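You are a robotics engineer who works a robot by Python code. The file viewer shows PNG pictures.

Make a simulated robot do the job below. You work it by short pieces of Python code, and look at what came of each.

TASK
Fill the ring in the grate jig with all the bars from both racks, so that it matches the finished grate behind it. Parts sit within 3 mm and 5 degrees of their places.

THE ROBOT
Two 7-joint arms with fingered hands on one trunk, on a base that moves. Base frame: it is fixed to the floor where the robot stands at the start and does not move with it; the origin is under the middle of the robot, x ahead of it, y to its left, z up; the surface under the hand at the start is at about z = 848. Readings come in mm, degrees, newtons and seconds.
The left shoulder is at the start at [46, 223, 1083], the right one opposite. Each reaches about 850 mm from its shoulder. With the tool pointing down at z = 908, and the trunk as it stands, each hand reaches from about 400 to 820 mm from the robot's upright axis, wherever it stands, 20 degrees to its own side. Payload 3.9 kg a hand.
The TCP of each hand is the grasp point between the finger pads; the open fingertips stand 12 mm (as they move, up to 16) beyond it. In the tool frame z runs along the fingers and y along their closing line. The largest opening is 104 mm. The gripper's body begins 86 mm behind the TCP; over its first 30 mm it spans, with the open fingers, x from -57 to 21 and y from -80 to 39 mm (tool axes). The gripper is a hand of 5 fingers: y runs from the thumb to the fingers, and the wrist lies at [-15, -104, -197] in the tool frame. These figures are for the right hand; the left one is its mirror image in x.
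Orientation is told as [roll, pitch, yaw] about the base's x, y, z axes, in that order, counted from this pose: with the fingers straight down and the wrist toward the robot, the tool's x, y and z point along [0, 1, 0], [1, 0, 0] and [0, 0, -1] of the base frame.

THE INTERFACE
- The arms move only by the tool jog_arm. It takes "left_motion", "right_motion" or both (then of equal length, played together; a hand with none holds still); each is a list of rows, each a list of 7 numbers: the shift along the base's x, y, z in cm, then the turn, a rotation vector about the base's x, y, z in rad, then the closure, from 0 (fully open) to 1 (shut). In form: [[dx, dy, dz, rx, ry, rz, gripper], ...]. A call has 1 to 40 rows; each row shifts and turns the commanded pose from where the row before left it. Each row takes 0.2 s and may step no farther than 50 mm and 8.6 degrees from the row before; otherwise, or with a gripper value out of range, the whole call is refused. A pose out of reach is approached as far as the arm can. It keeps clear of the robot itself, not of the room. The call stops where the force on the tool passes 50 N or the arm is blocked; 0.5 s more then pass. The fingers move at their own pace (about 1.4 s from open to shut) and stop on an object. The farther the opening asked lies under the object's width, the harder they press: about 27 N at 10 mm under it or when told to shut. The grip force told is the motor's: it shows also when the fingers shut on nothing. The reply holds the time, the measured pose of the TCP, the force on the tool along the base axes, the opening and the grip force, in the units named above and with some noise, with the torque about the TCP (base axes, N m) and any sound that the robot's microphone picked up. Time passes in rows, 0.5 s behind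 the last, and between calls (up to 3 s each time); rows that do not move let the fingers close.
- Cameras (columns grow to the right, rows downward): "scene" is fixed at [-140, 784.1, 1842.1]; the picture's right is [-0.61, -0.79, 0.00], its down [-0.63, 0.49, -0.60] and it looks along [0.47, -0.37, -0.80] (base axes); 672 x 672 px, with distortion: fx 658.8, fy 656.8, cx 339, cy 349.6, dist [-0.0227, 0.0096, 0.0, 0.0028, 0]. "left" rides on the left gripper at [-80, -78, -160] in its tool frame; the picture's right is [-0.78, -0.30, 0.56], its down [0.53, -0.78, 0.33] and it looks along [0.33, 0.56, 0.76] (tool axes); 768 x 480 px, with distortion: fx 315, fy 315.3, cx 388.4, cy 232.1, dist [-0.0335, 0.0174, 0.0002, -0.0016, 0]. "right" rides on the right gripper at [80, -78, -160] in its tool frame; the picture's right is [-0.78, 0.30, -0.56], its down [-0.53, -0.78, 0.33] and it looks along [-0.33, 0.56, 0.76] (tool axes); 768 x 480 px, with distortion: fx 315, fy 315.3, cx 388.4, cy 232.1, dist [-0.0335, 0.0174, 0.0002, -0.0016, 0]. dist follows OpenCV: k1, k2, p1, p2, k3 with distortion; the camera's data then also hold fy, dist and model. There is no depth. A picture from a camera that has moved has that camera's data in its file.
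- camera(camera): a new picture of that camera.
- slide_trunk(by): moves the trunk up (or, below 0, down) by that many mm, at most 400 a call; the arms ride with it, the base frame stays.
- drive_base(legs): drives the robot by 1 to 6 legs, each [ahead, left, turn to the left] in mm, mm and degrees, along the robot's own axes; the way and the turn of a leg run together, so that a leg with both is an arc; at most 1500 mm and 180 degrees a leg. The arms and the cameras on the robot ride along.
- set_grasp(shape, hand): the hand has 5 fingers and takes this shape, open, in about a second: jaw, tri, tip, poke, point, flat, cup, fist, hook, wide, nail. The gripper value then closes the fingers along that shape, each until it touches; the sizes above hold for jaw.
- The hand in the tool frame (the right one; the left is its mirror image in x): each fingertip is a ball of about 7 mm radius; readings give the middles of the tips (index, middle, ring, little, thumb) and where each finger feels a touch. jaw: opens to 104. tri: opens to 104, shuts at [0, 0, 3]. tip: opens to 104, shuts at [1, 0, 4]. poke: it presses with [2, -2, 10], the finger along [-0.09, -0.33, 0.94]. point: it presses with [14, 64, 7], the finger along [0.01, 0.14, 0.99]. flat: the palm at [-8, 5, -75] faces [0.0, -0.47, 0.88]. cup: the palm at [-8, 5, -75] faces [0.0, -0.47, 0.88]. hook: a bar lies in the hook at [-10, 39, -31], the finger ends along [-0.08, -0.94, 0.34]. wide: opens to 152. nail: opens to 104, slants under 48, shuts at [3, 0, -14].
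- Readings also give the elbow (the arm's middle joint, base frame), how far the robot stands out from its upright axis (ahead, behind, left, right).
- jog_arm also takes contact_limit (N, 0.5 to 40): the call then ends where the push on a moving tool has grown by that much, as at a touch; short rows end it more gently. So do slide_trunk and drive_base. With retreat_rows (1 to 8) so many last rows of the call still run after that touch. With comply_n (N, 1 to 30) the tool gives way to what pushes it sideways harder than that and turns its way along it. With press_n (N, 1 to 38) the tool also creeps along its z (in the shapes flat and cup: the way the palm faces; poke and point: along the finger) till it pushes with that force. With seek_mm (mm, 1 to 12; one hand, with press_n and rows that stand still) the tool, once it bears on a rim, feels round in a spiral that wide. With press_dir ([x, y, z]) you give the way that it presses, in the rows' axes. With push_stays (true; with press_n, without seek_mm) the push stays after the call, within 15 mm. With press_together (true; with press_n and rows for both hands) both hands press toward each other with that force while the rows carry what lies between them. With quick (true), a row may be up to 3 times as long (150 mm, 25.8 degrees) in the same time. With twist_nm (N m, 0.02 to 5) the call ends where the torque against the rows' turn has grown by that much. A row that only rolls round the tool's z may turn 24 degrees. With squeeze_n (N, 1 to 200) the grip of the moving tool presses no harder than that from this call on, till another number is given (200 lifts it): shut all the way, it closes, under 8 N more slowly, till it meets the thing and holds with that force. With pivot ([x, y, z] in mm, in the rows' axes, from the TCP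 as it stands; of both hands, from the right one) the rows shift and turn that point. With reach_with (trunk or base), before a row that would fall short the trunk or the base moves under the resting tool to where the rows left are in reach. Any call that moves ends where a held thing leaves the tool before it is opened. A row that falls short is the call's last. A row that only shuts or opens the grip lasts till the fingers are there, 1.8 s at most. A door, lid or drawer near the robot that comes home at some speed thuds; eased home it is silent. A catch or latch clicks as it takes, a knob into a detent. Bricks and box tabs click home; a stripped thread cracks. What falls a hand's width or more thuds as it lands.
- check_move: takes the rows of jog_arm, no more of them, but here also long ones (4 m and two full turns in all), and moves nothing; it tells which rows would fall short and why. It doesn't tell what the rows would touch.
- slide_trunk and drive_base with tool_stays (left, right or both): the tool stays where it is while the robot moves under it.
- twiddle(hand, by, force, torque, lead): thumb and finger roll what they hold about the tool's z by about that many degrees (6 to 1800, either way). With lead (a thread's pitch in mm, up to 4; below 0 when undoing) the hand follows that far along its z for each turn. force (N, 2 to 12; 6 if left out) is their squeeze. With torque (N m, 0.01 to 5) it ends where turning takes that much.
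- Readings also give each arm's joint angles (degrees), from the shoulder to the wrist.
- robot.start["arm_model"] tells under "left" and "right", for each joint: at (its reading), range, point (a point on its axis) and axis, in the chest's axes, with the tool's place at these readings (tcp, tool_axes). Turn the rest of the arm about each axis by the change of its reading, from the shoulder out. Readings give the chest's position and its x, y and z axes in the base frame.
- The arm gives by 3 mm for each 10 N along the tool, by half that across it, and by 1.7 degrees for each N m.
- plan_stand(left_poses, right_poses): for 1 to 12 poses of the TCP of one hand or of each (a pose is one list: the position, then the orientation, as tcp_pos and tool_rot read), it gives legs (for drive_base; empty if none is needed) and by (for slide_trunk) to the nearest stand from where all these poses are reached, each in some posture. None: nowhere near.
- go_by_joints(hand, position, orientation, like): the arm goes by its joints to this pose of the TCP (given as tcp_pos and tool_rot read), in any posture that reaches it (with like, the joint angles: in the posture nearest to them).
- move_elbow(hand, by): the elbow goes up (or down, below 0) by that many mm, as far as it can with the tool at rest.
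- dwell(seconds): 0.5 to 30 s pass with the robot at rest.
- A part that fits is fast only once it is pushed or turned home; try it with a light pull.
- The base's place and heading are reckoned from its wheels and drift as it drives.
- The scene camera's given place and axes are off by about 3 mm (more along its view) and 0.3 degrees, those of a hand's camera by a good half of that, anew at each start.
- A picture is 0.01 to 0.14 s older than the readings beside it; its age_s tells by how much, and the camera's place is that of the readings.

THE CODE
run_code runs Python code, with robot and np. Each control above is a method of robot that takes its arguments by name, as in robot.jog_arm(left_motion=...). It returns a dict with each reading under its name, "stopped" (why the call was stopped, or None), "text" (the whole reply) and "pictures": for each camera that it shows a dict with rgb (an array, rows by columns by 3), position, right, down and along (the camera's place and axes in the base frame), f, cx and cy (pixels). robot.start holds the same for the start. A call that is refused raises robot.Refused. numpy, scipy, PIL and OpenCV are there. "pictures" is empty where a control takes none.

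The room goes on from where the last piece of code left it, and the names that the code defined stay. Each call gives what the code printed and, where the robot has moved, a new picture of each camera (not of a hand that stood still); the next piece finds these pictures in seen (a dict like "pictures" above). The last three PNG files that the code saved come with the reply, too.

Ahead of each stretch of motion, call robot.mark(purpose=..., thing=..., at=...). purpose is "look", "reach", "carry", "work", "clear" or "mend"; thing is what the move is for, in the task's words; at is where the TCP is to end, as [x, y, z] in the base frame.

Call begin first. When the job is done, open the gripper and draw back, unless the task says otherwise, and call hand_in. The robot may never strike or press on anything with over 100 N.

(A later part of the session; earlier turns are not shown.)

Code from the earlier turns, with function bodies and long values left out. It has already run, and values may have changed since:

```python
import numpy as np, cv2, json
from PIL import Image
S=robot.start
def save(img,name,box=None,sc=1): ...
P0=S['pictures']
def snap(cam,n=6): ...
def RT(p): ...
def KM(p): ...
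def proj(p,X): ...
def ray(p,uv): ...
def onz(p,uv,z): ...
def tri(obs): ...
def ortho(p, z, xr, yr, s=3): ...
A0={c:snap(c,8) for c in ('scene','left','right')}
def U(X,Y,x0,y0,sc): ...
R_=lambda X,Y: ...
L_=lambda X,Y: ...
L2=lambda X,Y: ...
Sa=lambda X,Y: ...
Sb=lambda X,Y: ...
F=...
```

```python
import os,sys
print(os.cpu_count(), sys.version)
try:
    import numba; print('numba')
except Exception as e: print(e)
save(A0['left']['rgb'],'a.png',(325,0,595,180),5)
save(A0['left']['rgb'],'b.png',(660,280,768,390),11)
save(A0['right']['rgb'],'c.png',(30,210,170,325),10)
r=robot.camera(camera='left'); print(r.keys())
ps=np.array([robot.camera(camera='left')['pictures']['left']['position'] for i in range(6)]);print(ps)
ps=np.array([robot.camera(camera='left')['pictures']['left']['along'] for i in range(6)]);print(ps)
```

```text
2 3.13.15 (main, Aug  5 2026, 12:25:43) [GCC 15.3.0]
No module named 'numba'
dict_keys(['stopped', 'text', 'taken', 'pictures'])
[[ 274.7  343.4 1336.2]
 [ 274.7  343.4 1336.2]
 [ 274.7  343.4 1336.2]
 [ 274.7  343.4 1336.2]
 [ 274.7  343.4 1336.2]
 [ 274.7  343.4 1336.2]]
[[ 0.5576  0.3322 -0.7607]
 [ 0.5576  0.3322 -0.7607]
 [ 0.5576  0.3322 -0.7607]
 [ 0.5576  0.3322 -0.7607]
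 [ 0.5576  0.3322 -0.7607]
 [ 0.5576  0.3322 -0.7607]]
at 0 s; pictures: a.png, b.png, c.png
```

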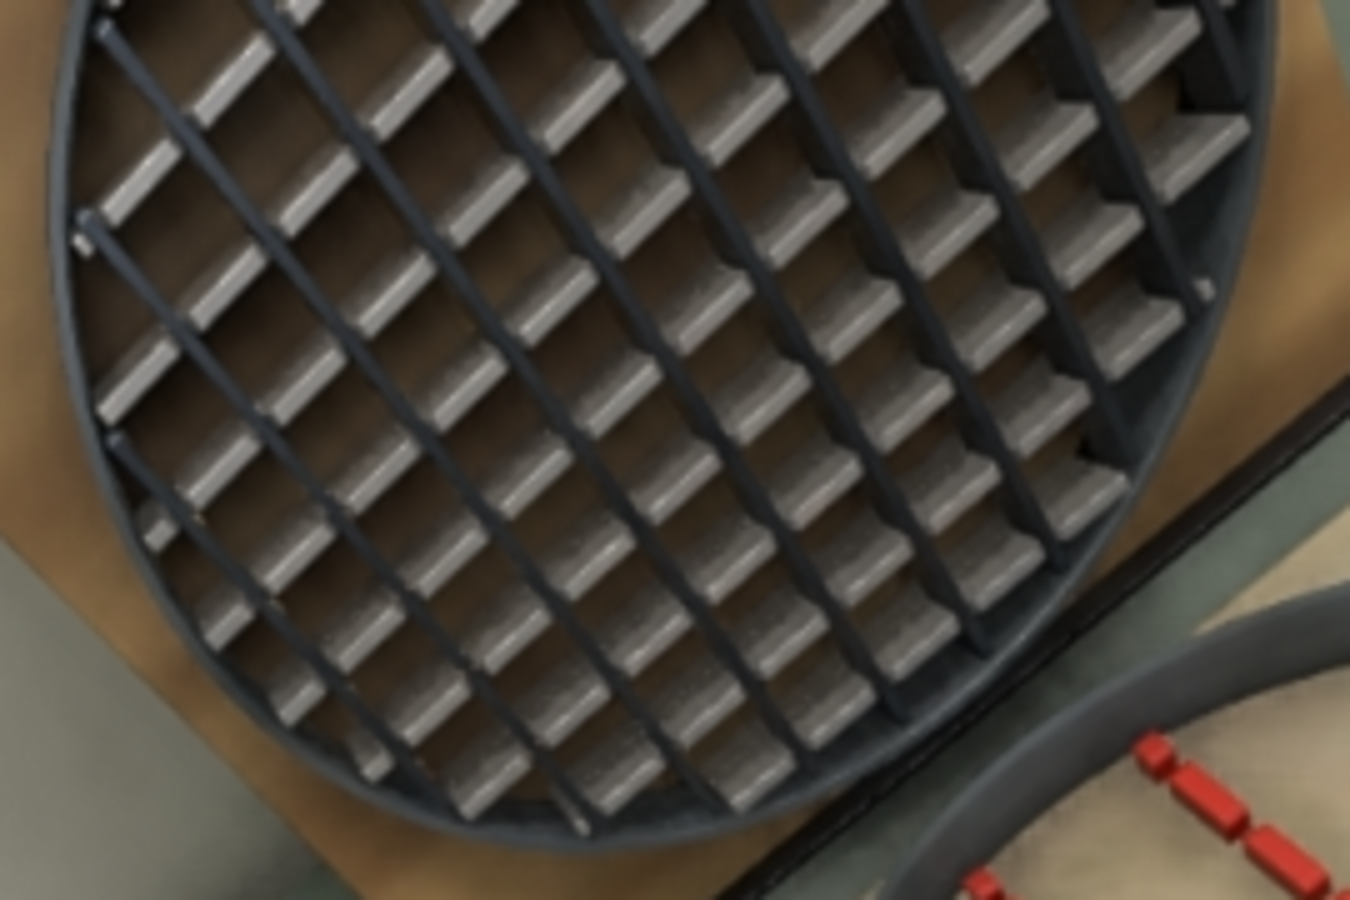

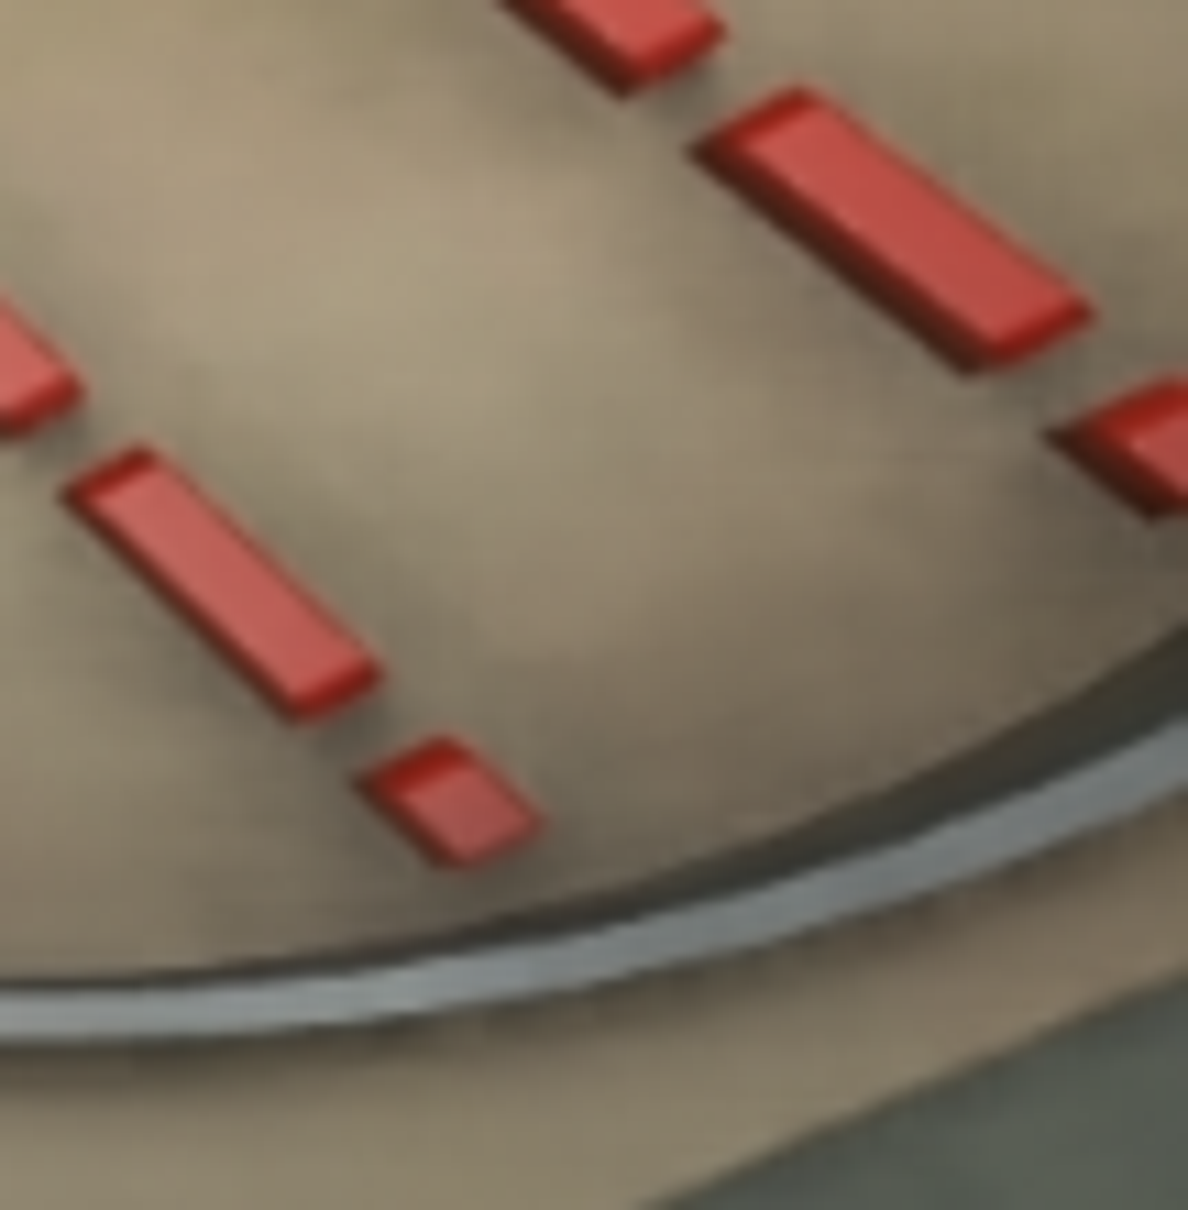

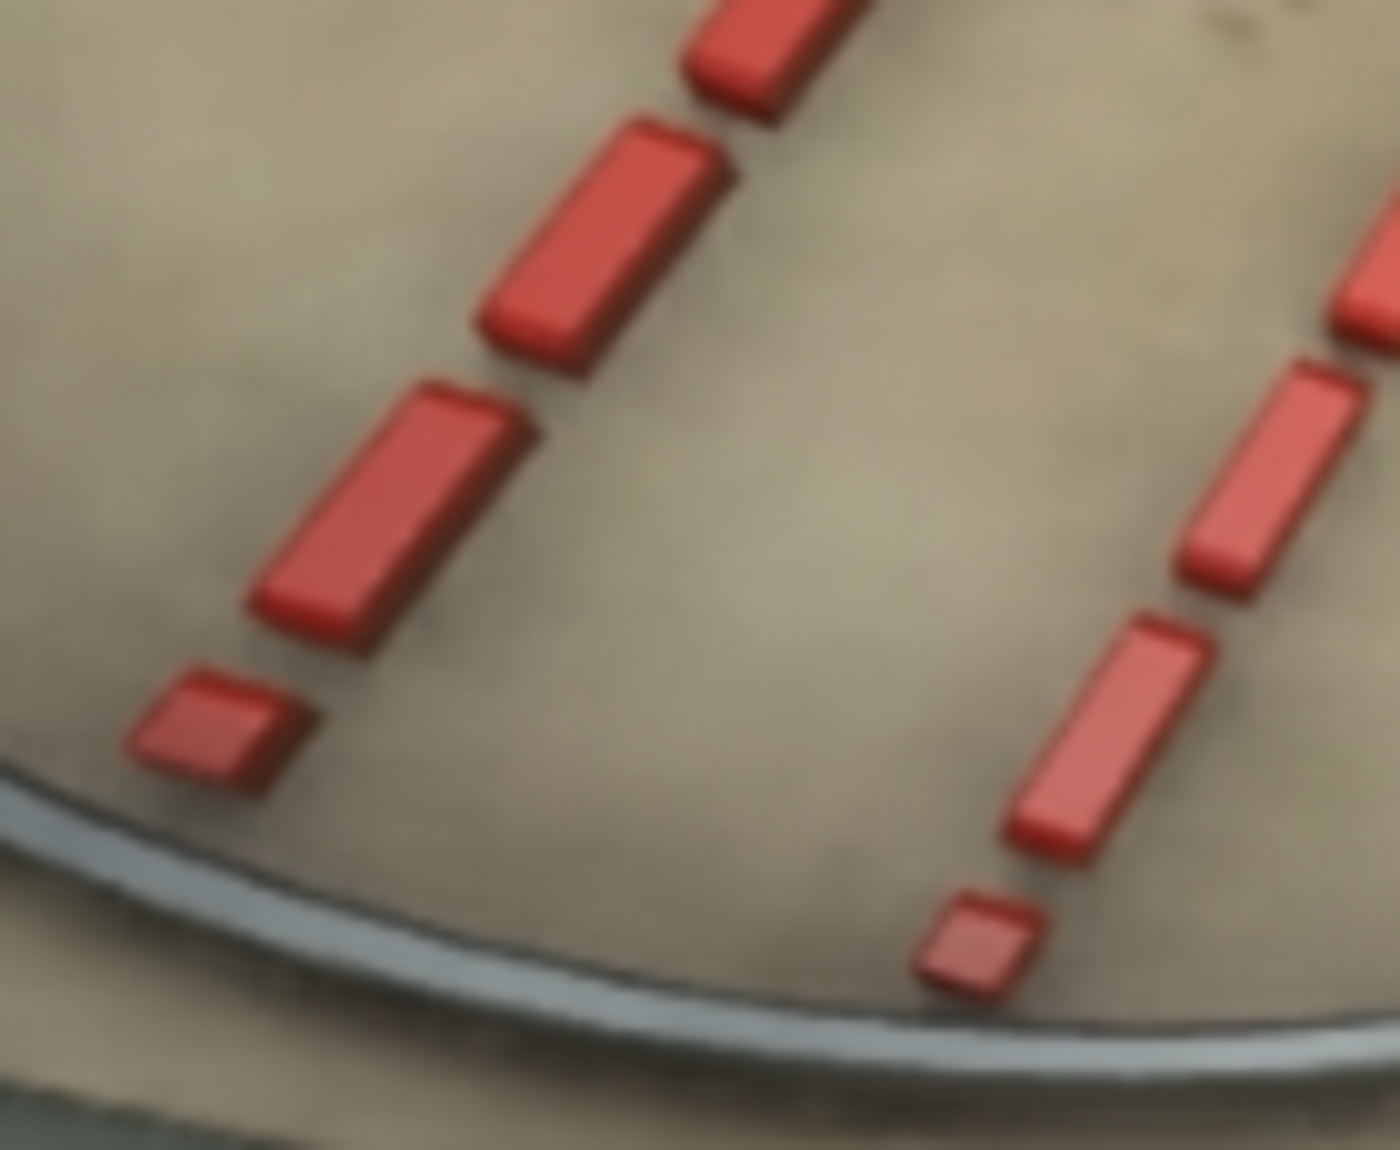

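```python
from scipy.spatial.transform import Rotation as Rot
from scipy.optimize import least_squares
from scipy import ndimage as ndi
def corr(p,c):
    R,t=RT(p); q=dict(p)
    R2=Rot.from_rotvec(np.radians(c[:3])).as_matrix()@R
    q['right'],q['down'],q['along']=R2; q['position']=t+R.T@np.asarray(c[3:6]); return q
def chan(p,name):
    key='_'+name
    if key not in p:
        im=np.asarray(p['rgb'],np.float32)
        if name=='g': c=im.mean(2)
        elif name=='G': c=im[...,1]
        elif name=='rb': c=im[...,0]-im[...,2]
        elif name=='rg': c=im[...,0]-im[...,1]
        elif name=='R': c=im[...,0]
        p[key]=ndi.spline_filter(ndi.gaussian_filter(c,0.5),3)
    return p[key]
def measure(p,q,A,B,ch='g',pol=0,w=2.5,N3=None,ns=5):
    """A,B (n,3): short 3D edge pieces. p: picture, q: corrected camera. N3: 3D direction giving + side. returns uv,n,strength"""
    a=proj(q,A);b=proj(q,B);m=proj(q,(A+B)/2);t=b-a;t/=np.linalg.norm(t,axis=1)[:,None]+1e-9
    n=np.c_[-t[:,1],t[:,0]]
    if N3 is not None:
        s=np.sign(((proj(q,(A+B)/2+N3*0.5)-m)*n).sum(1)); n=n*s[:,None]
    off=np.arange(-w-0.5,w+0.51,0.1); f=np.linspace(-.5,.5,ns)
    pts=m[:,None,None,:]+f[None,None,:,None]*(b-a)[:,None,None,:]+off[None,:,None,None]*n[:,None,None,:]
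    im=chan(p,ch)
    v=ndi.map_coordinates(im,[pts[...,1],pts[...,0]],order=3,prefilter=False,mode='nearest').mean(2)
    d=(v[:,10:]-v[:,:-10]); o=off[5:-5]
    d=np.abs(d) if pol==0 else d*pol
    i=d.argmax(1); st=d[np.arange(len(i)),i]
    H,W=im.shape
    ok=(i>0)&(i<len(o)-1)&(m[:,0]>4)&(m[:,0]<W-5)&(m[:,1]>4)&(m[:,1]<H-5)
    return m+o[i][:,None]*n,n,st*ok
def overlay(p,q,segs,name,box=None,sc=3,pts=None,gain=1):
    H,W=p['rgb'].shape[:2]
    if box is None: box=(0,0,W,H)
    im=Image.fromarray(np.clip(np.asarray(p['rgb'])*gain,0,255).astype(np.uint8)).crop(box); im=np.array(im.resize((int(im.width*sc),int(im.height*sc)),Image.BICUBIC))
    f=lambda uv:(((uv-np.array(box[:2])+.5)*sc-.5)*16).round().astype(np.int32)
    for s in segs:
        R,t=RT(q); s=np.asarray(s); c=(s-t)@R.T
        if (c[:,2]<20).any() or (np.abs(c[:,:2]/c[:,2:]).max()>1.6): continue
        cv2.polylines(im,[f(proj(q,s))],False,(0,255,255),1,cv2.LINE_AA,4)
    if pts is not None:
        for u in pts: cv2.circle(im,tuple(int(x) for x in f(u)),24,(255,0,255),-1,cv2.LINE_AA,4)
    Image.fromarray(im).save(name)
def Rz(d):
    a=np.radians(d);return np.array([[np.cos(a),-np.sin(a),0],[np.sin(a),np.cos(a),0],[0,0,1]])
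J=dict(cx=415.,cy=248.,z0=847.,th=6.2,Ri=167.,Ro=171.,H=30.,P=32.,cv=32.,cw=4.5,ch=10.,sw=6.5,ph=185.)
def JW(L,J): return np.asarray(L,float)@Rz(J['th']).T+np.array([J['cx'],J['cy'],J['z0']])
def circ(R,z,a): return np.c_[R*np.cos(a),R*np.sin(a),np.full(len(a),z)]
def jigsegs(J):
    a=np.linspace(0,2*np.pi,121); s=[]
    for R,z in((J['Ri'],0),(J['Ri'],J['H']),(J['Ro'],J['H'])):
        c=JW(circ(R,z,a),J); s+=[c[i:i+2] for i in range(120)]
    for sv in(-1,1):
        for k in range(-4,5):
            h=(J['P']-J['sw'])/2-2;u=k*J['P'];v=sv*J['cv'];w=J['cw']
            s.append(JW([[u-h,v-w,J['ch']],[u+h,v-w,J['ch']],[u+h,v+w,J['ch']],[u-h,v+w,J['ch']],[u-h,v-w,J['ch']]],J))
    h=J['ph']; c=np.array([[h,h,0],[h,-h,0],[-h,-h,0],[-h,h,0],[h,h,0]])
    for i in range(4):
        l=JW(np.linspace(c[i],c[i+1],11),J); s+=[l[j:j+2] for j in range(10)]
    return s
overlay(A0['left'],A0['left'],jigsegs(J),'a.png',(420,60,768,460),3.4)
overlay(A0['right'],A0['right'],jigsegs(J),'b.png',(0,0,384,400),3.4)
overlay(A0['scene'],A0['scene'],jigsegs(J),'c.png',(235,245,530,445),4.4)
```

```text
at 0 s; pictures: a.png, b.png, c.png
```

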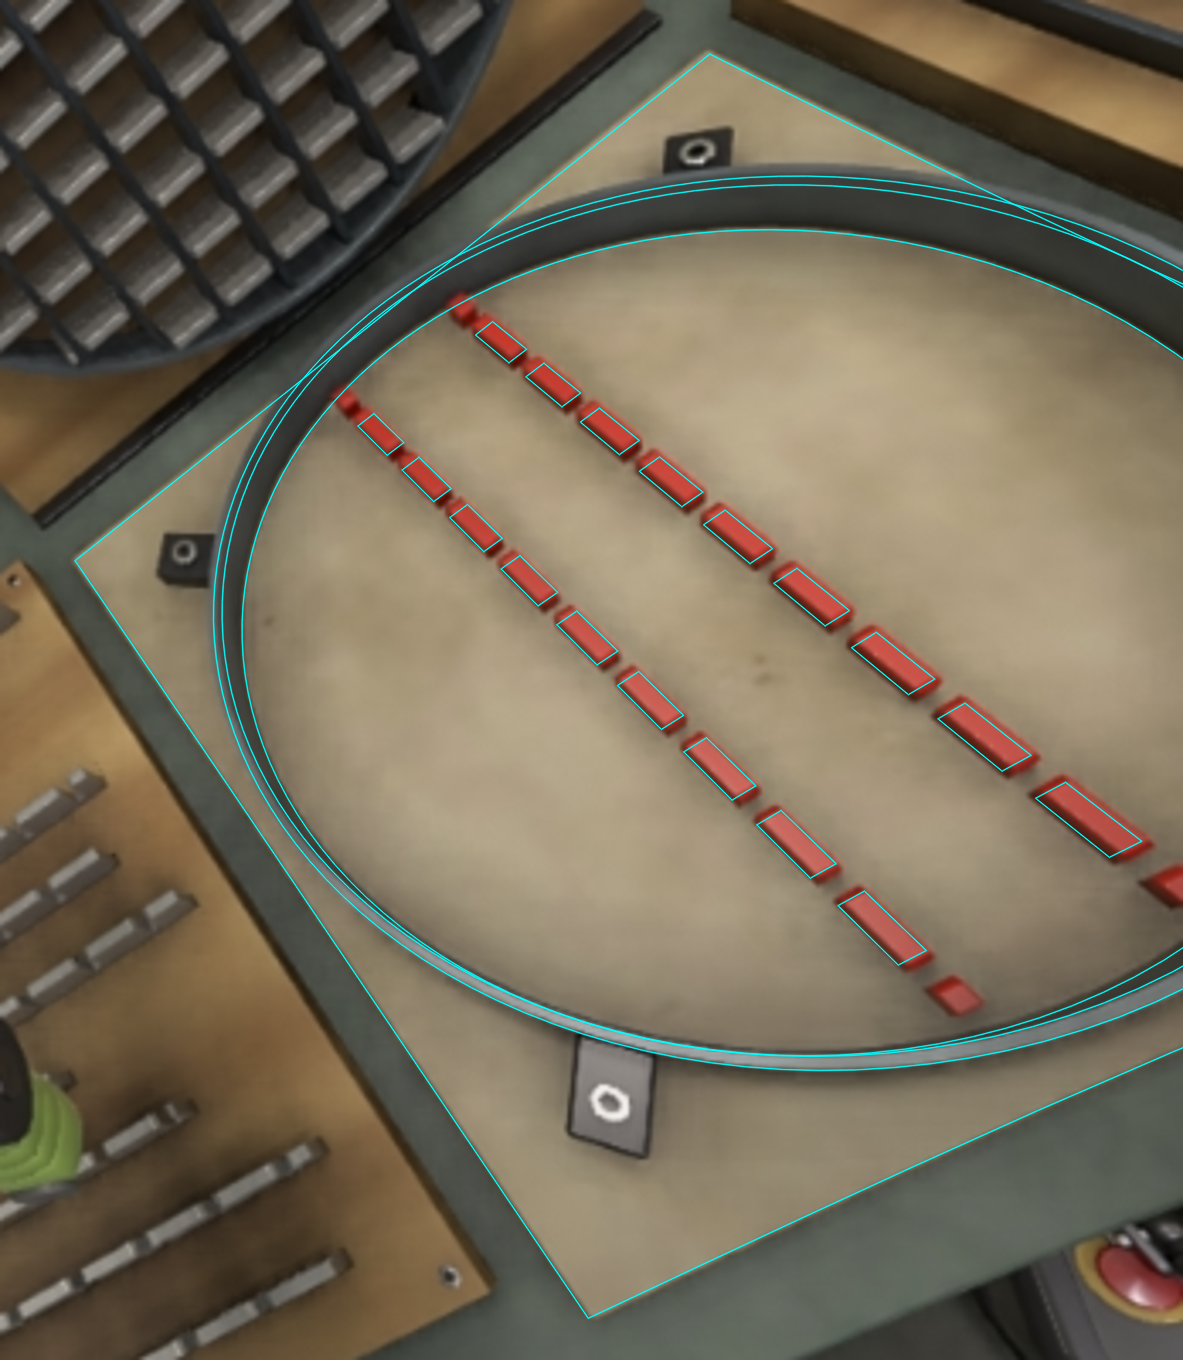

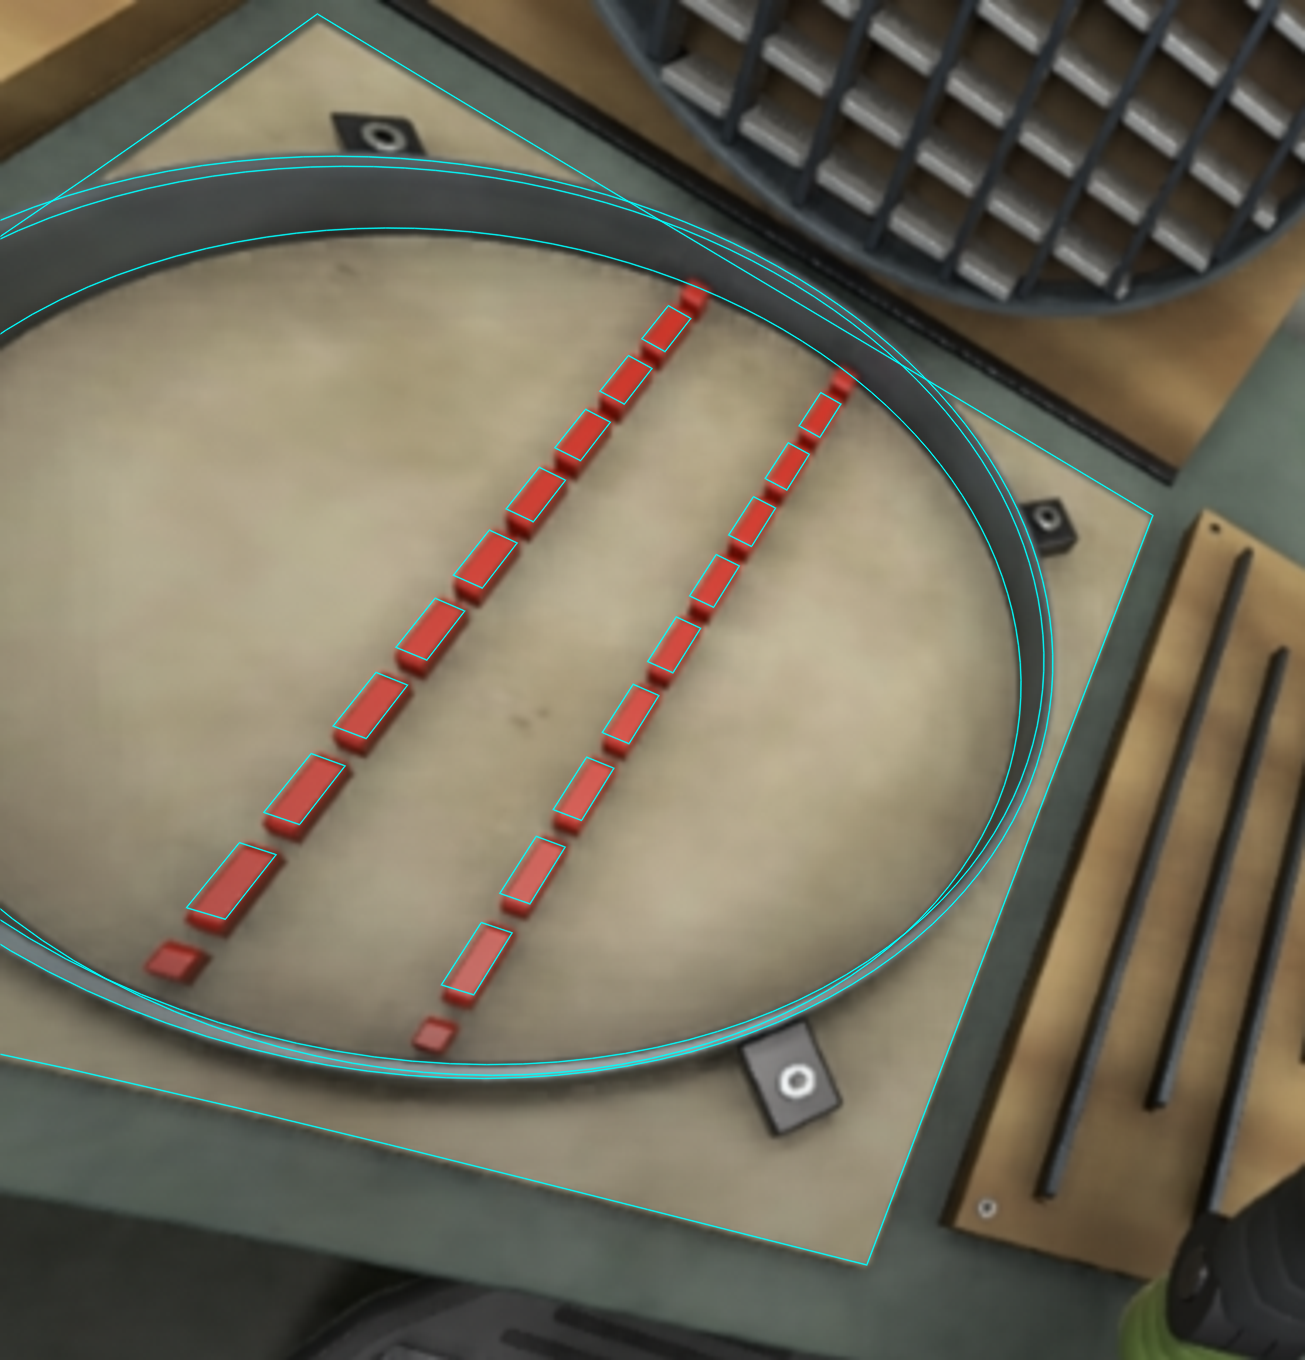

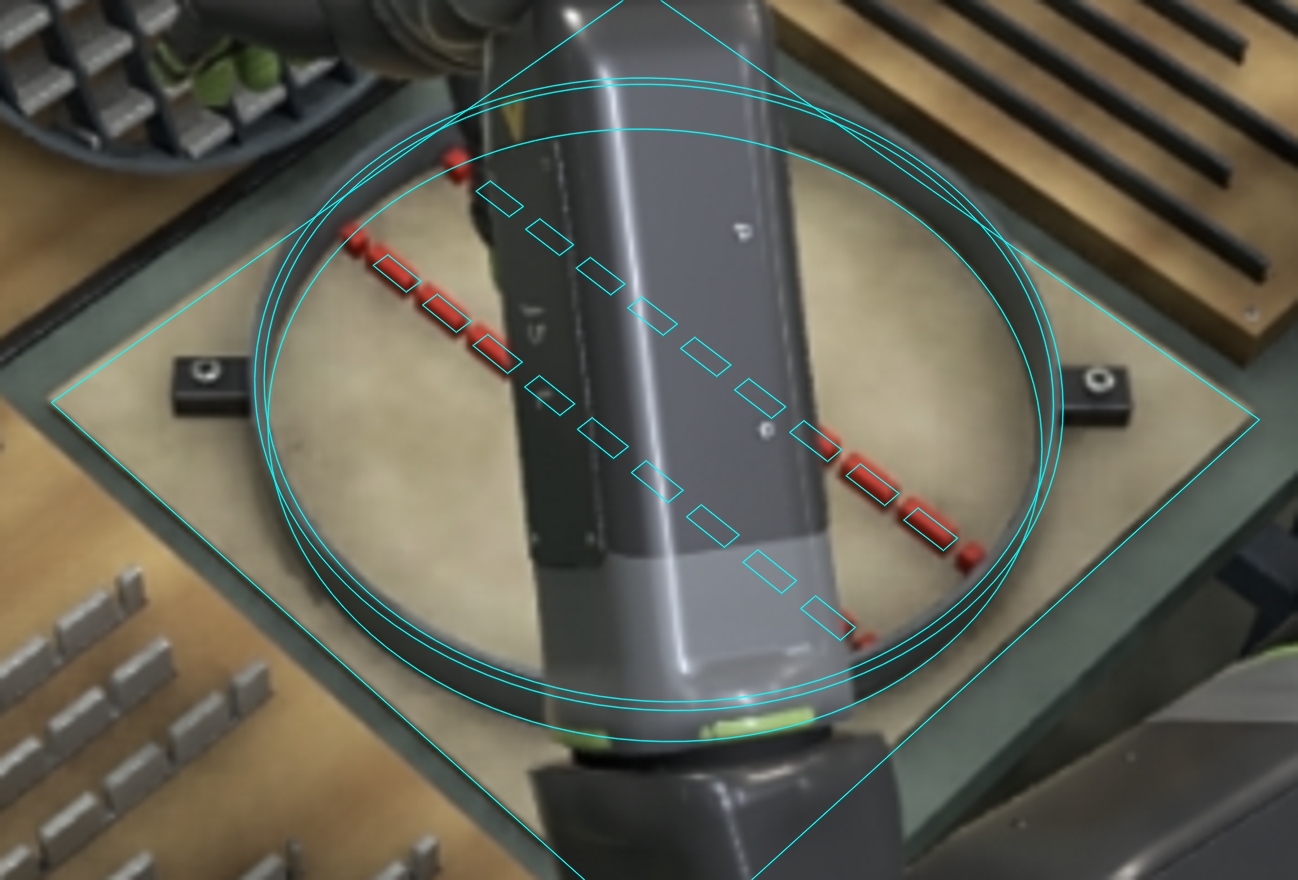

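```python
def camof(p,M):
    c=p['cam']; v=np.array([M.get(f'{c}{i}',0.)+M.get(f"{p.get('id','')}_{i}",0.) for i in range(6)])
    return corr(p,v)
def fit(M,free,fams,ws=(3,2,1.5),extra=None,verbose=True,fs=0.3):
    """free: name->(prior mean or None, sigma). fams: (p,fn(M)->A,B,N,ch,pol,minst,weight)"""
    M=dict(M); names=list(free)
    mu=np.array([M.get(n,0.) if free[n][0] is None else free[n][0] for n in names]); sg=np.array([free[n][1] for n in names])
    for w in ws:
        obs=[]
        for p,fn,ch,pol,ms,wt in fams:
            A,B,N=fn(M)
            if len(A)==0: continue
            uv,n,st=measure(p,camof(p,M),A,B,ch,pol,w,N); ok=st>ms
            if 'mask' in p:
                ii=np.clip(uv.round().astype(int),0,[p['mask'].shape[1]-1,p['mask'].shape[0]-1]); ok&=~p['mask'][ii[:,1],ii[:,0]]
            obs.append((p,fn,ok,uv[ok],n[ok],wt))
        def res(x,split=False):
            m=dict(M); m.update(zip(names,x)); r=[]; cc={}; ff={}
            for p,fn,ok,uv,n,wt in obs:
                if id(p) not in cc: cc[id(p)]=camof(p,m)
                if id(fn) not in ff: ff[id(fn)]=fn(m)
                A,B,N=ff[id(fn)]
                e=((proj(cc[id(p)],(A[ok]+B[ok])/2)-uv)*n).sum(1) if ok.any() else np.zeros(0)
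                r.append(e if split else wt*np.sign(e)*np.sqrt(np.log1p((e/fs)**2)))
            if split: return r
            r.append((x-mu)/sg)
            if extra: r.append(extra(m))
            return np.concatenate(r)
        s=least_squares(res,np.array([M.get(n,0.) for n in names]),max_nfev=12,x_scale=np.minimum(sg,1))
        M.update(zip(names,s.x))
    sd=np.sqrt(np.diag(np.linalg.pinv(s.jac.T@s.jac)))
    if verbose:
        print(' '.join(f'{n}={M[n]:.2f}({d:.2f})' for n,d in zip(names,sd)))
        if verbose>1:
            for o,e in zip(obs,res(s.x,True)): print('  ',o[0].get('id'),o[1].__name__,len(e),'med %.2f mad %.2f'%((np.median(e),np.median(np.abs(e))) if len(e) else (0,0)))
    M['_obs']=[(o[0].get('id'),o[3]) for o in obs]; M['_sd']=dict(zip(names,sd)); M['_res']=res(s.x,True)
    return M
def named(f,n): f.__name__=n; return f
def ringfn(Rk,zk,a0=0,a1=360,step=4):
    a=np.radians(np.arange(a0,a1,step)); d=np.radians(step*0.4)
    def f(M):
        z=M['H'] if zk else 0
        return JW(circ(M[Rk],z,a-d),M),JW(circ(M[Rk],z,a+d),M),circ(1,0,a+np.radians(M['th']))
    return named(f,f'ring{Rk}{zk}')
def platefn(M):
    h=M['ph']; A=[];B=[];N=[]
    for n in([1,0,0],[0,1,0],[-1,0,0],[0,-1,0]):
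        n=np.array(n,float);t=np.array([-n[1],n[0],0])
        for s in (-170,-155,-140,-125,125,140,155,170):
            A.append(n*h+t*(s-5));B.append(n*h+t*(s+5));N.append(n)
    return JW(A,M),JW(B,M),np.array(N)@Rz(M['th']).T
def combside(sgn,top):
    def f(M):
        A=[];B=[]
        for sv in(-1,1):
            for k in range(-4,5):
                u=k*M['P'];v=sv*M['cv']+sgn*M['cw'];z=M['ch'] if top else 0
                A.append([u-7,v,z]);B.append([u+7,v,z])
        return JW(A,M),JW(B,M),np.tile(Rz(M['th'])@[0,sgn,0],(len(A),1))
    return named(f,f'combside{sgn}{top}')
def combend(sgn,kind,ks=range(-4,5)):
    def f(M):
        A=[];B=[]
        for sv in(-1,1):
            for k in ks:
                h=(M['P']-M['sw'])/2
                if kind=='top': h=M['tl'];z=M['ch']
                elif kind=='sh': z=M['ch']-M['cz']
                else: z=0
                u=k*M['P']+sgn*h;v=sv*M['cv']
                A.append([u,v-1.5,z]);B.append([u,v+1.5,z])
        return JW(A,M),JW(B,M),np.tile(Rz(M['th'])@[sgn,0,0],(len(A),1))
    return named(f,f'combend{sgn}{kind}')
for c in A0: A0[c]['cam']=c; A0[c]['id']='A'+c
m=np.zeros((672,672),np.uint8); cv2.fillPoly(m,[np.array([[335,180],[415,180],[445,470],[352,470]])],1); A0['scene']['mask']=m>0
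M=dict(J); M.update(H=35,cw=4,tl=11,cz=2.5)
def campri(c):
    s=(0.3,2.5) if c=='scene' else (0.17,1.3)
    return {f'{c}{i}':(0,s[i//3]) for i in range(6)}
aL,aR,aS=A0['left'],A0['right'],A0['scene']
famsJ=[]
for p in(aL,aR,aS): famsJ.append((p,platefn,'R',-1,12,.5))
famsJ+=[(aL,ringfn('Ri',0,-130,60),'R',-1,12,1),(aR,ringfn('Ri',0,-70,130),'R',-1,12,1),(aS,ringfn('Ri',0,-110,30),'R',-1,12,1),
 (aL,ringfn('Ro',1,110,230),'g',-1,8,.7),(aR,ringfn('Ro',1,130,250),'g',-1,8,.7),
 (aL,ringfn('Ri',1,130,230),'g',1,8,.7),(aR,ringfn('Ri',1,130,230),'g',1,8,.7),
 (aL,ringfn('Ro',1,-65,-25),'R',1,10,1),(aR,ringfn('Ro',1,25,65),'R',1,10,1),(aS,ringfn('Ro',1,-130,-100),'R',1,10,1),(aS,ringfn('Ro',1,15,60),'R',1,10,1),
 (aL,combside(1,0),'G',1,10,1),(aL,combside(-1,1),'G',1,10,1),(aR,combside(-1,0),'G',1,10,1),(aR,combside(1,1),'G',1,10,1),
 (aS,combside(1,0),'G',1,10,1),(aS,combside(-1,1),'G',1,10,1),
 (aL,combend(1,'sh',range(-4,-1)),'G',1,10,1),(aR,combend(1,'sh',range(-4,-2)),'G',1,10,1),
 (aL,combend(-1,'bot',range(-3,0)),'G',1,10,1),(aR,combend(-1,'bot',range(-4,-1)),'G',1,10,1),
 (aL,combend(1,'top',range(-4,-1)),'G',-1,3,.5),(aL,combend(-1,'top',range(-4,-1)),'G',-1,3,.5),(aR,combend(-1,'top',range(-4,-1)),'G',-1,3,.5),(aR,combend(1,'top',range(-4,-1)),'G',-1,3,.5)]
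free={k:(None,10) for k in('cx','cy','z0','th','Ri','Ro','H','cv','cw','ch','sw','ph','tl')}; free['P']=(32,.5); free['cz']=(2.5,1)
for c in A0: free.update(campri(c))
M=fit(M,free,famsJ,ws=(4,3,2,1.5),verbose=2)
for p,b,s,n in((aL,(420,60,768,460),3.4,'a.png'),(aR,(0,0,384,400),3.4,'b.png')):
    overlay(p,camof(p,M),jigsegs(M),n,b,s)
```

```text
cx=412.64(1.22) cy=247.35(1.02) z0=846.09(1.95) th=6.33(0.11) Ri=166.59(0.54) Ro=170.44(0.55) H=36.28(0.25) cv=32.17(0.11) cw=3.77(0.08) ch=14.70(0.57) sw=6.13(0.20) ph=185.05(0.60) tl=10.81(0.16) P=32.04(0.11) cz=1.57(0.78) scene0=0.17(0.10) scene1=-0.13(0.10) scene2=-0.07(0.12) scene3=1.08(2.21) scene4=0.35(2.19) scene5=-0.12(2.31) left0=0.14(0.10) left1=-0.25(0.09) left2=-0.11(0.10) left3=0.63(0.99) left4=0.83(1.02) left5=1.83(0.94) right0=0.09(0.09) right1=0.15(0.07) right2=0.09(0.10) right3=1.46(1.02) right4=-0.54(1.05) right5=-1.41(0.97)
   Aleft platefn 24 med 0.00 mad 0.11
   Aright platefn 24 med 0.00 mad 0.18
   Ascene platefn 16 med -0.11 mad 0.11
   Aleft ringRi0 40 med 0.01 mad 0.10
   Aright ringRi0 39 med -0.00 mad 0.11
   Ascene ringRi0 18 med 0.02 mad 0.09
   Aleft ringRo1 18 med -0.00 mad 0.10
   Aright ringRo1 21 med -0.00 mad 0.19
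   Aleft ringRi1 13 med -0.19 mad 0.19
   Aright ringRi1 17 med -0.19 mad 0.19
   Aleft ringRo1 7 med -0.09 mad 0.09
   Aright ringRo1 9 med 0.01 mad 0.11
   Ascene ringRo1 4 med 0.13 mad 0.15
   Ascene ringRo1 6 med -0.06 mad 0.15
   Aleft combside10 18 med -0.00 mad 0.10
   Aleft combside-11 18 med -0.09 mad 0.10
   Aright combside-10 18 med 0.10 mad 0.10
   Aright combside11 18 med -0.00 mad 0.10
   Ascene combside10 3 med 0.39 mad 0.39
   Ascene combside-11 3 med 0.13 mad 0.13
   Aleft combend1sh 6 med -0.11 mad 0.11
   Aright combend1sh 4 med -0.04 mad 0.09
   Aleft combend-1bot 6 med 0.04 mad 0.20
   Aright combend-1bot 6 med 0.30 mad 0.30
   Aleft combend1top 6 med 0.12 mad 0.12
   Aleft combend-1top 6 med -0.13 mad 0.13
   Aright combend-1top 6 med -0.25 mad 0.25
   Aright combend1top 6 med 0.42 mad 0.42
at 0 s; pictures: a.png, b.png
```

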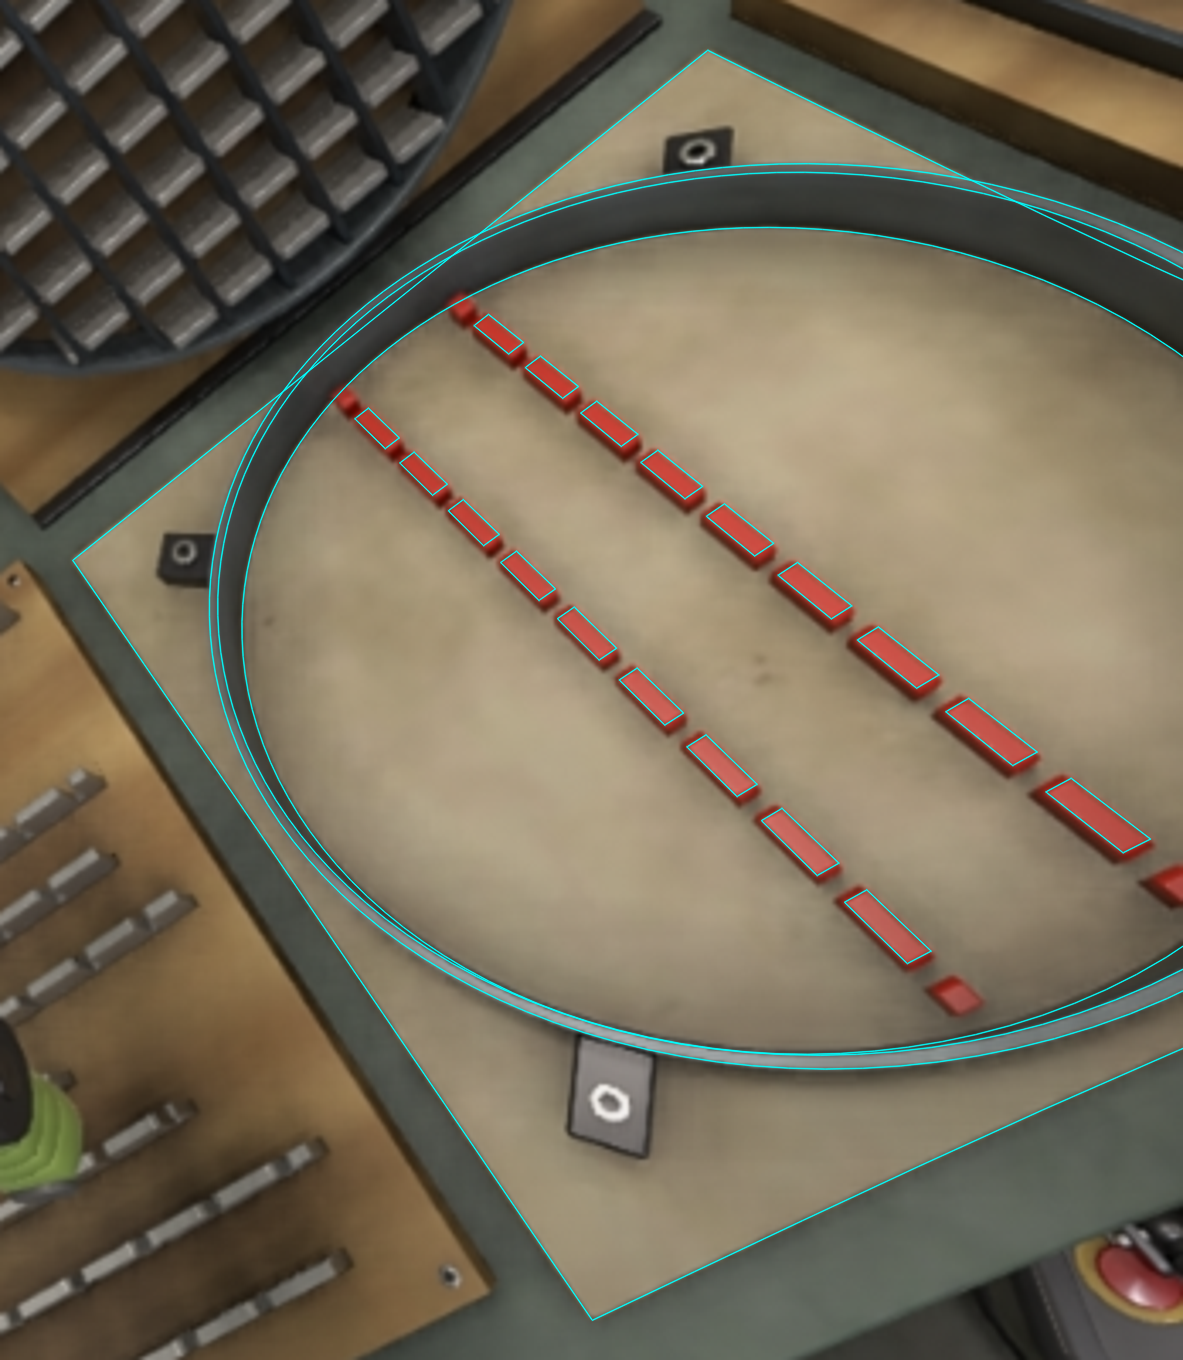

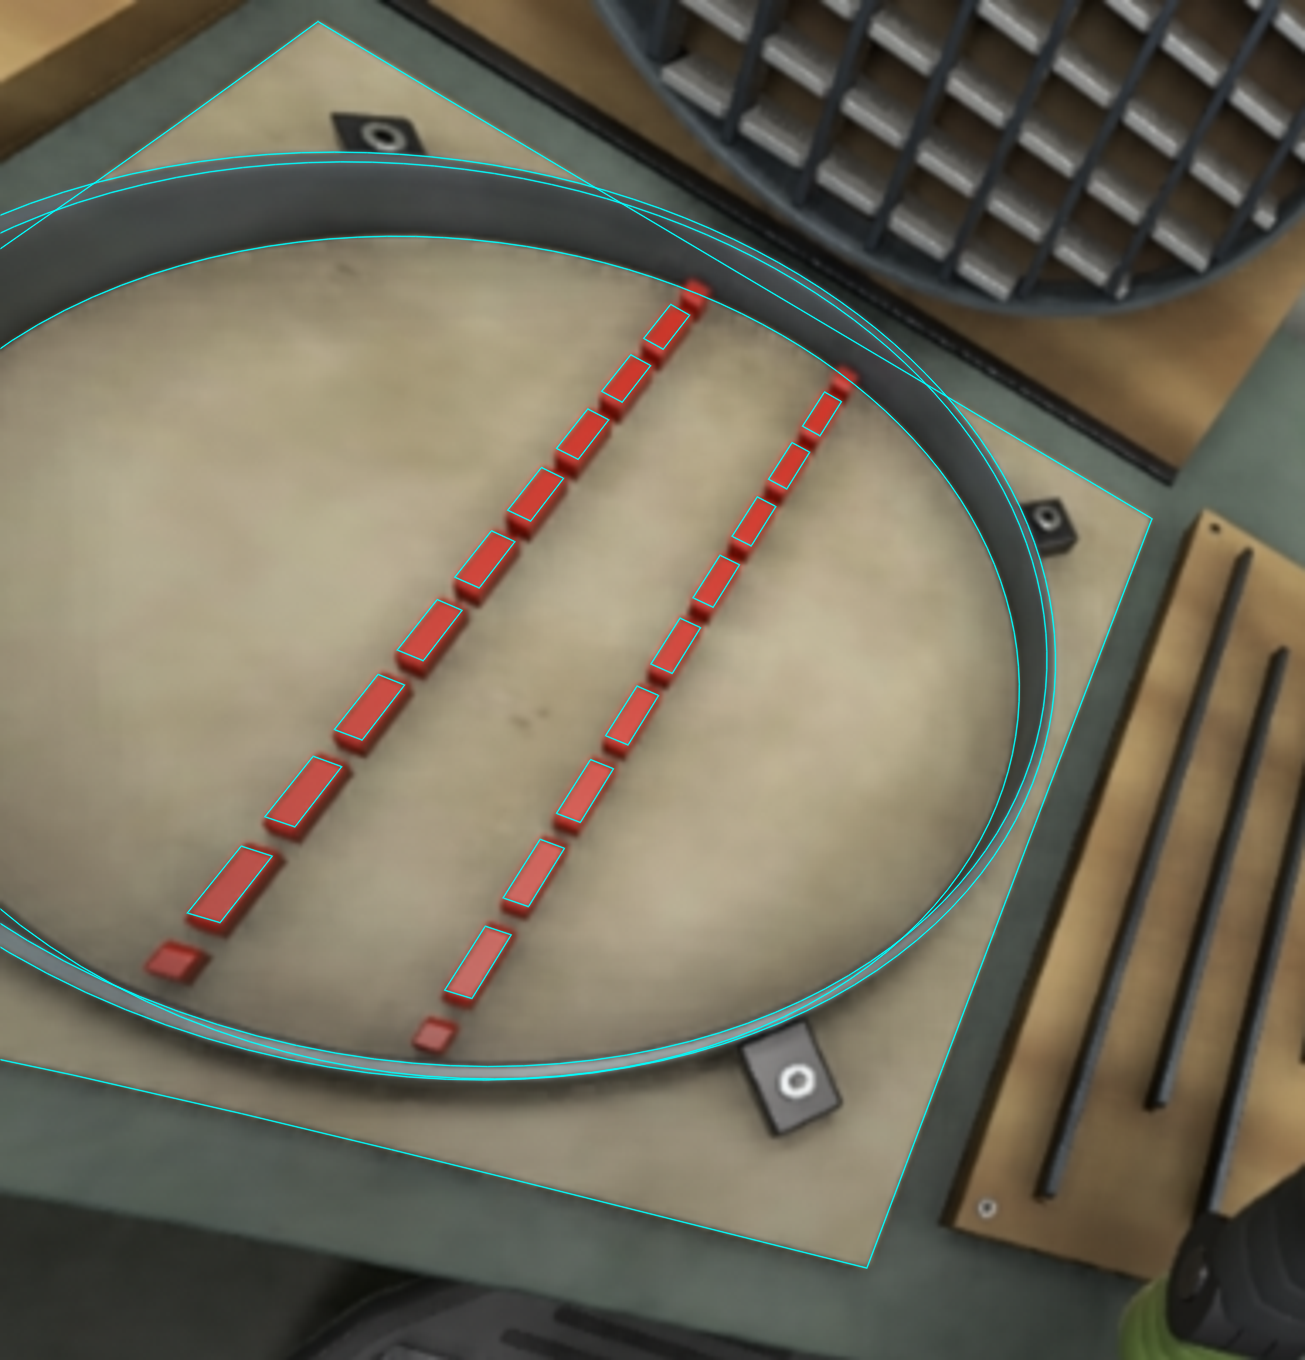

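```python
def WJ(X,M): return (np.asarray(X,float)-np.array([M['cx'],M['cy'],M['z0']]))@Rz(M['th'])
def orthoJ(p,M,z,ur,vr,s=3,grid=None,gain=1):
    us=ur[1]-np.arange(int((ur[1]-ur[0])*s))/s; vs=vr[1]-np.arange(int((vr[1]-vr[0])*s))/s
    X,Y=np.meshgrid(us,vs,indexing='ij'); W=JW(np.stack([X,Y,np.full_like(X,z)],-1),M)
    uv=proj(camof(p,M),W).astype(np.float32)
    im=np.clip(gain*cv2.remap(np.asarray(p['rgb'],np.float32),uv[...,0],uv[...,1],cv2.INTER_CUBIC),0,255).astype(np.uint8)
    if grid:
        for u in np.arange(np.ceil(ur[0]/grid)*grid,ur[1],grid):
            y=int(round((ur[1]-u)*s)); cv2.line(im,(0,y),(14,y),(255,255,0),1); cv2.putText(im,'%d'%u,(16,y+4),0,.45,(255,255,0),1,cv2.LINE_AA)
        for v in np.arange(np.ceil(vr[0]/grid)*grid,vr[1],grid):
            x=int(round((vr[1]-v)*s)); cv2.line(im,(x,0),(x,14),(255,255,0),1); cv2.putText(im,'%d'%v,(x-14,28),0,.4,(255,255,0),1,cv2.LINE_AA)
    return im
def T(*o):
    X,e=tri([(camof(p,M),uv) for p,uv in o]); return WJ(X,M).round(1),np.round(e,1)
print('Lscrew FR',T(L2(576,123),Sa(725,111)))
print('Lscrew NR',T(L2(1089,941),Sa(1248,584)))
print('Rscrew NL',T(R_(987,1208),Sb(647,881)))
print('bar1 top right end',T(L2(556,148),Sa(734,116)))
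print('bar4 top right end',T(L2(662,349),Sa(865,259)))
print('bar6 top right end',T(L2(763,491),Sa(980,344)))
print('bar6 top left end',T(L2(147,905),Sa(343,851)))
print('bar7 top left end',T(L2(320,896),Sa(583,760)))
print('bar8 top left end',T(L2(272,1039),Sa(547,890)))
print('cross1 top near end',T(R_(1047,1192),Sb(662,826)))
print('cross2 top near end',T(R_(1158,1102),Sb(622,721)))
print('cross2 top far end',T(R_(1283,650),Sb(173,423)))
save(orthoJ(aS,M,42,(-200,200),(190,600),3,20),'a.png')
save(orthoJ(aS,M,35,(-200,200),(-600,-190),3,20),'b.png')
save(orthoJ(aR,M,35,(-200,200),(-600,-190),3,20,1.3),'c.png')
```

```text
Lscrew FR (array([187.5, 214.7,  17. ]), array([0.2, 0.2]))
Lscrew NR (array([-156.4,  214.8,   17.5]), array([0.1, 0.1]))
Rscrew NL (array([-156.5, -215.6,   16.4]), array([0.1, 0.1]))
bar1 top right end (array([166.9, 222.6,  40.9]), array([0.7, 0.7]))
bar4 top right end (array([ 66.8, 229.5,  36.2]), array([0.1, 0.1]))
bar6 top right end (array([ -1.1, 223.5,  37.6]), array([1.3, 1.3]))
bar6 top left end (array([ -2.1, 550.6,  36.9]), array([1., 1.]))
bar7 top left end (array([-35.9, 462.2,  36.8]), array([1.1, 1.1]))
bar8 top left end (array([-69.9, 503.7,  38. ]), array([0.3, 0.3]))
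cross1 top near end (array([-147.1, -232.6,   27.5]), array([0.8, 0.8]))
cross2 top near end (array([-102.6, -266.8,   26.2]), array([1.1, 1.1]))
cross2 top far end (array([ 130.7, -265.4,   29.2]), array([0.7, 0.7]))
at 0 s; pictures: a.png, b.png, c.png
```

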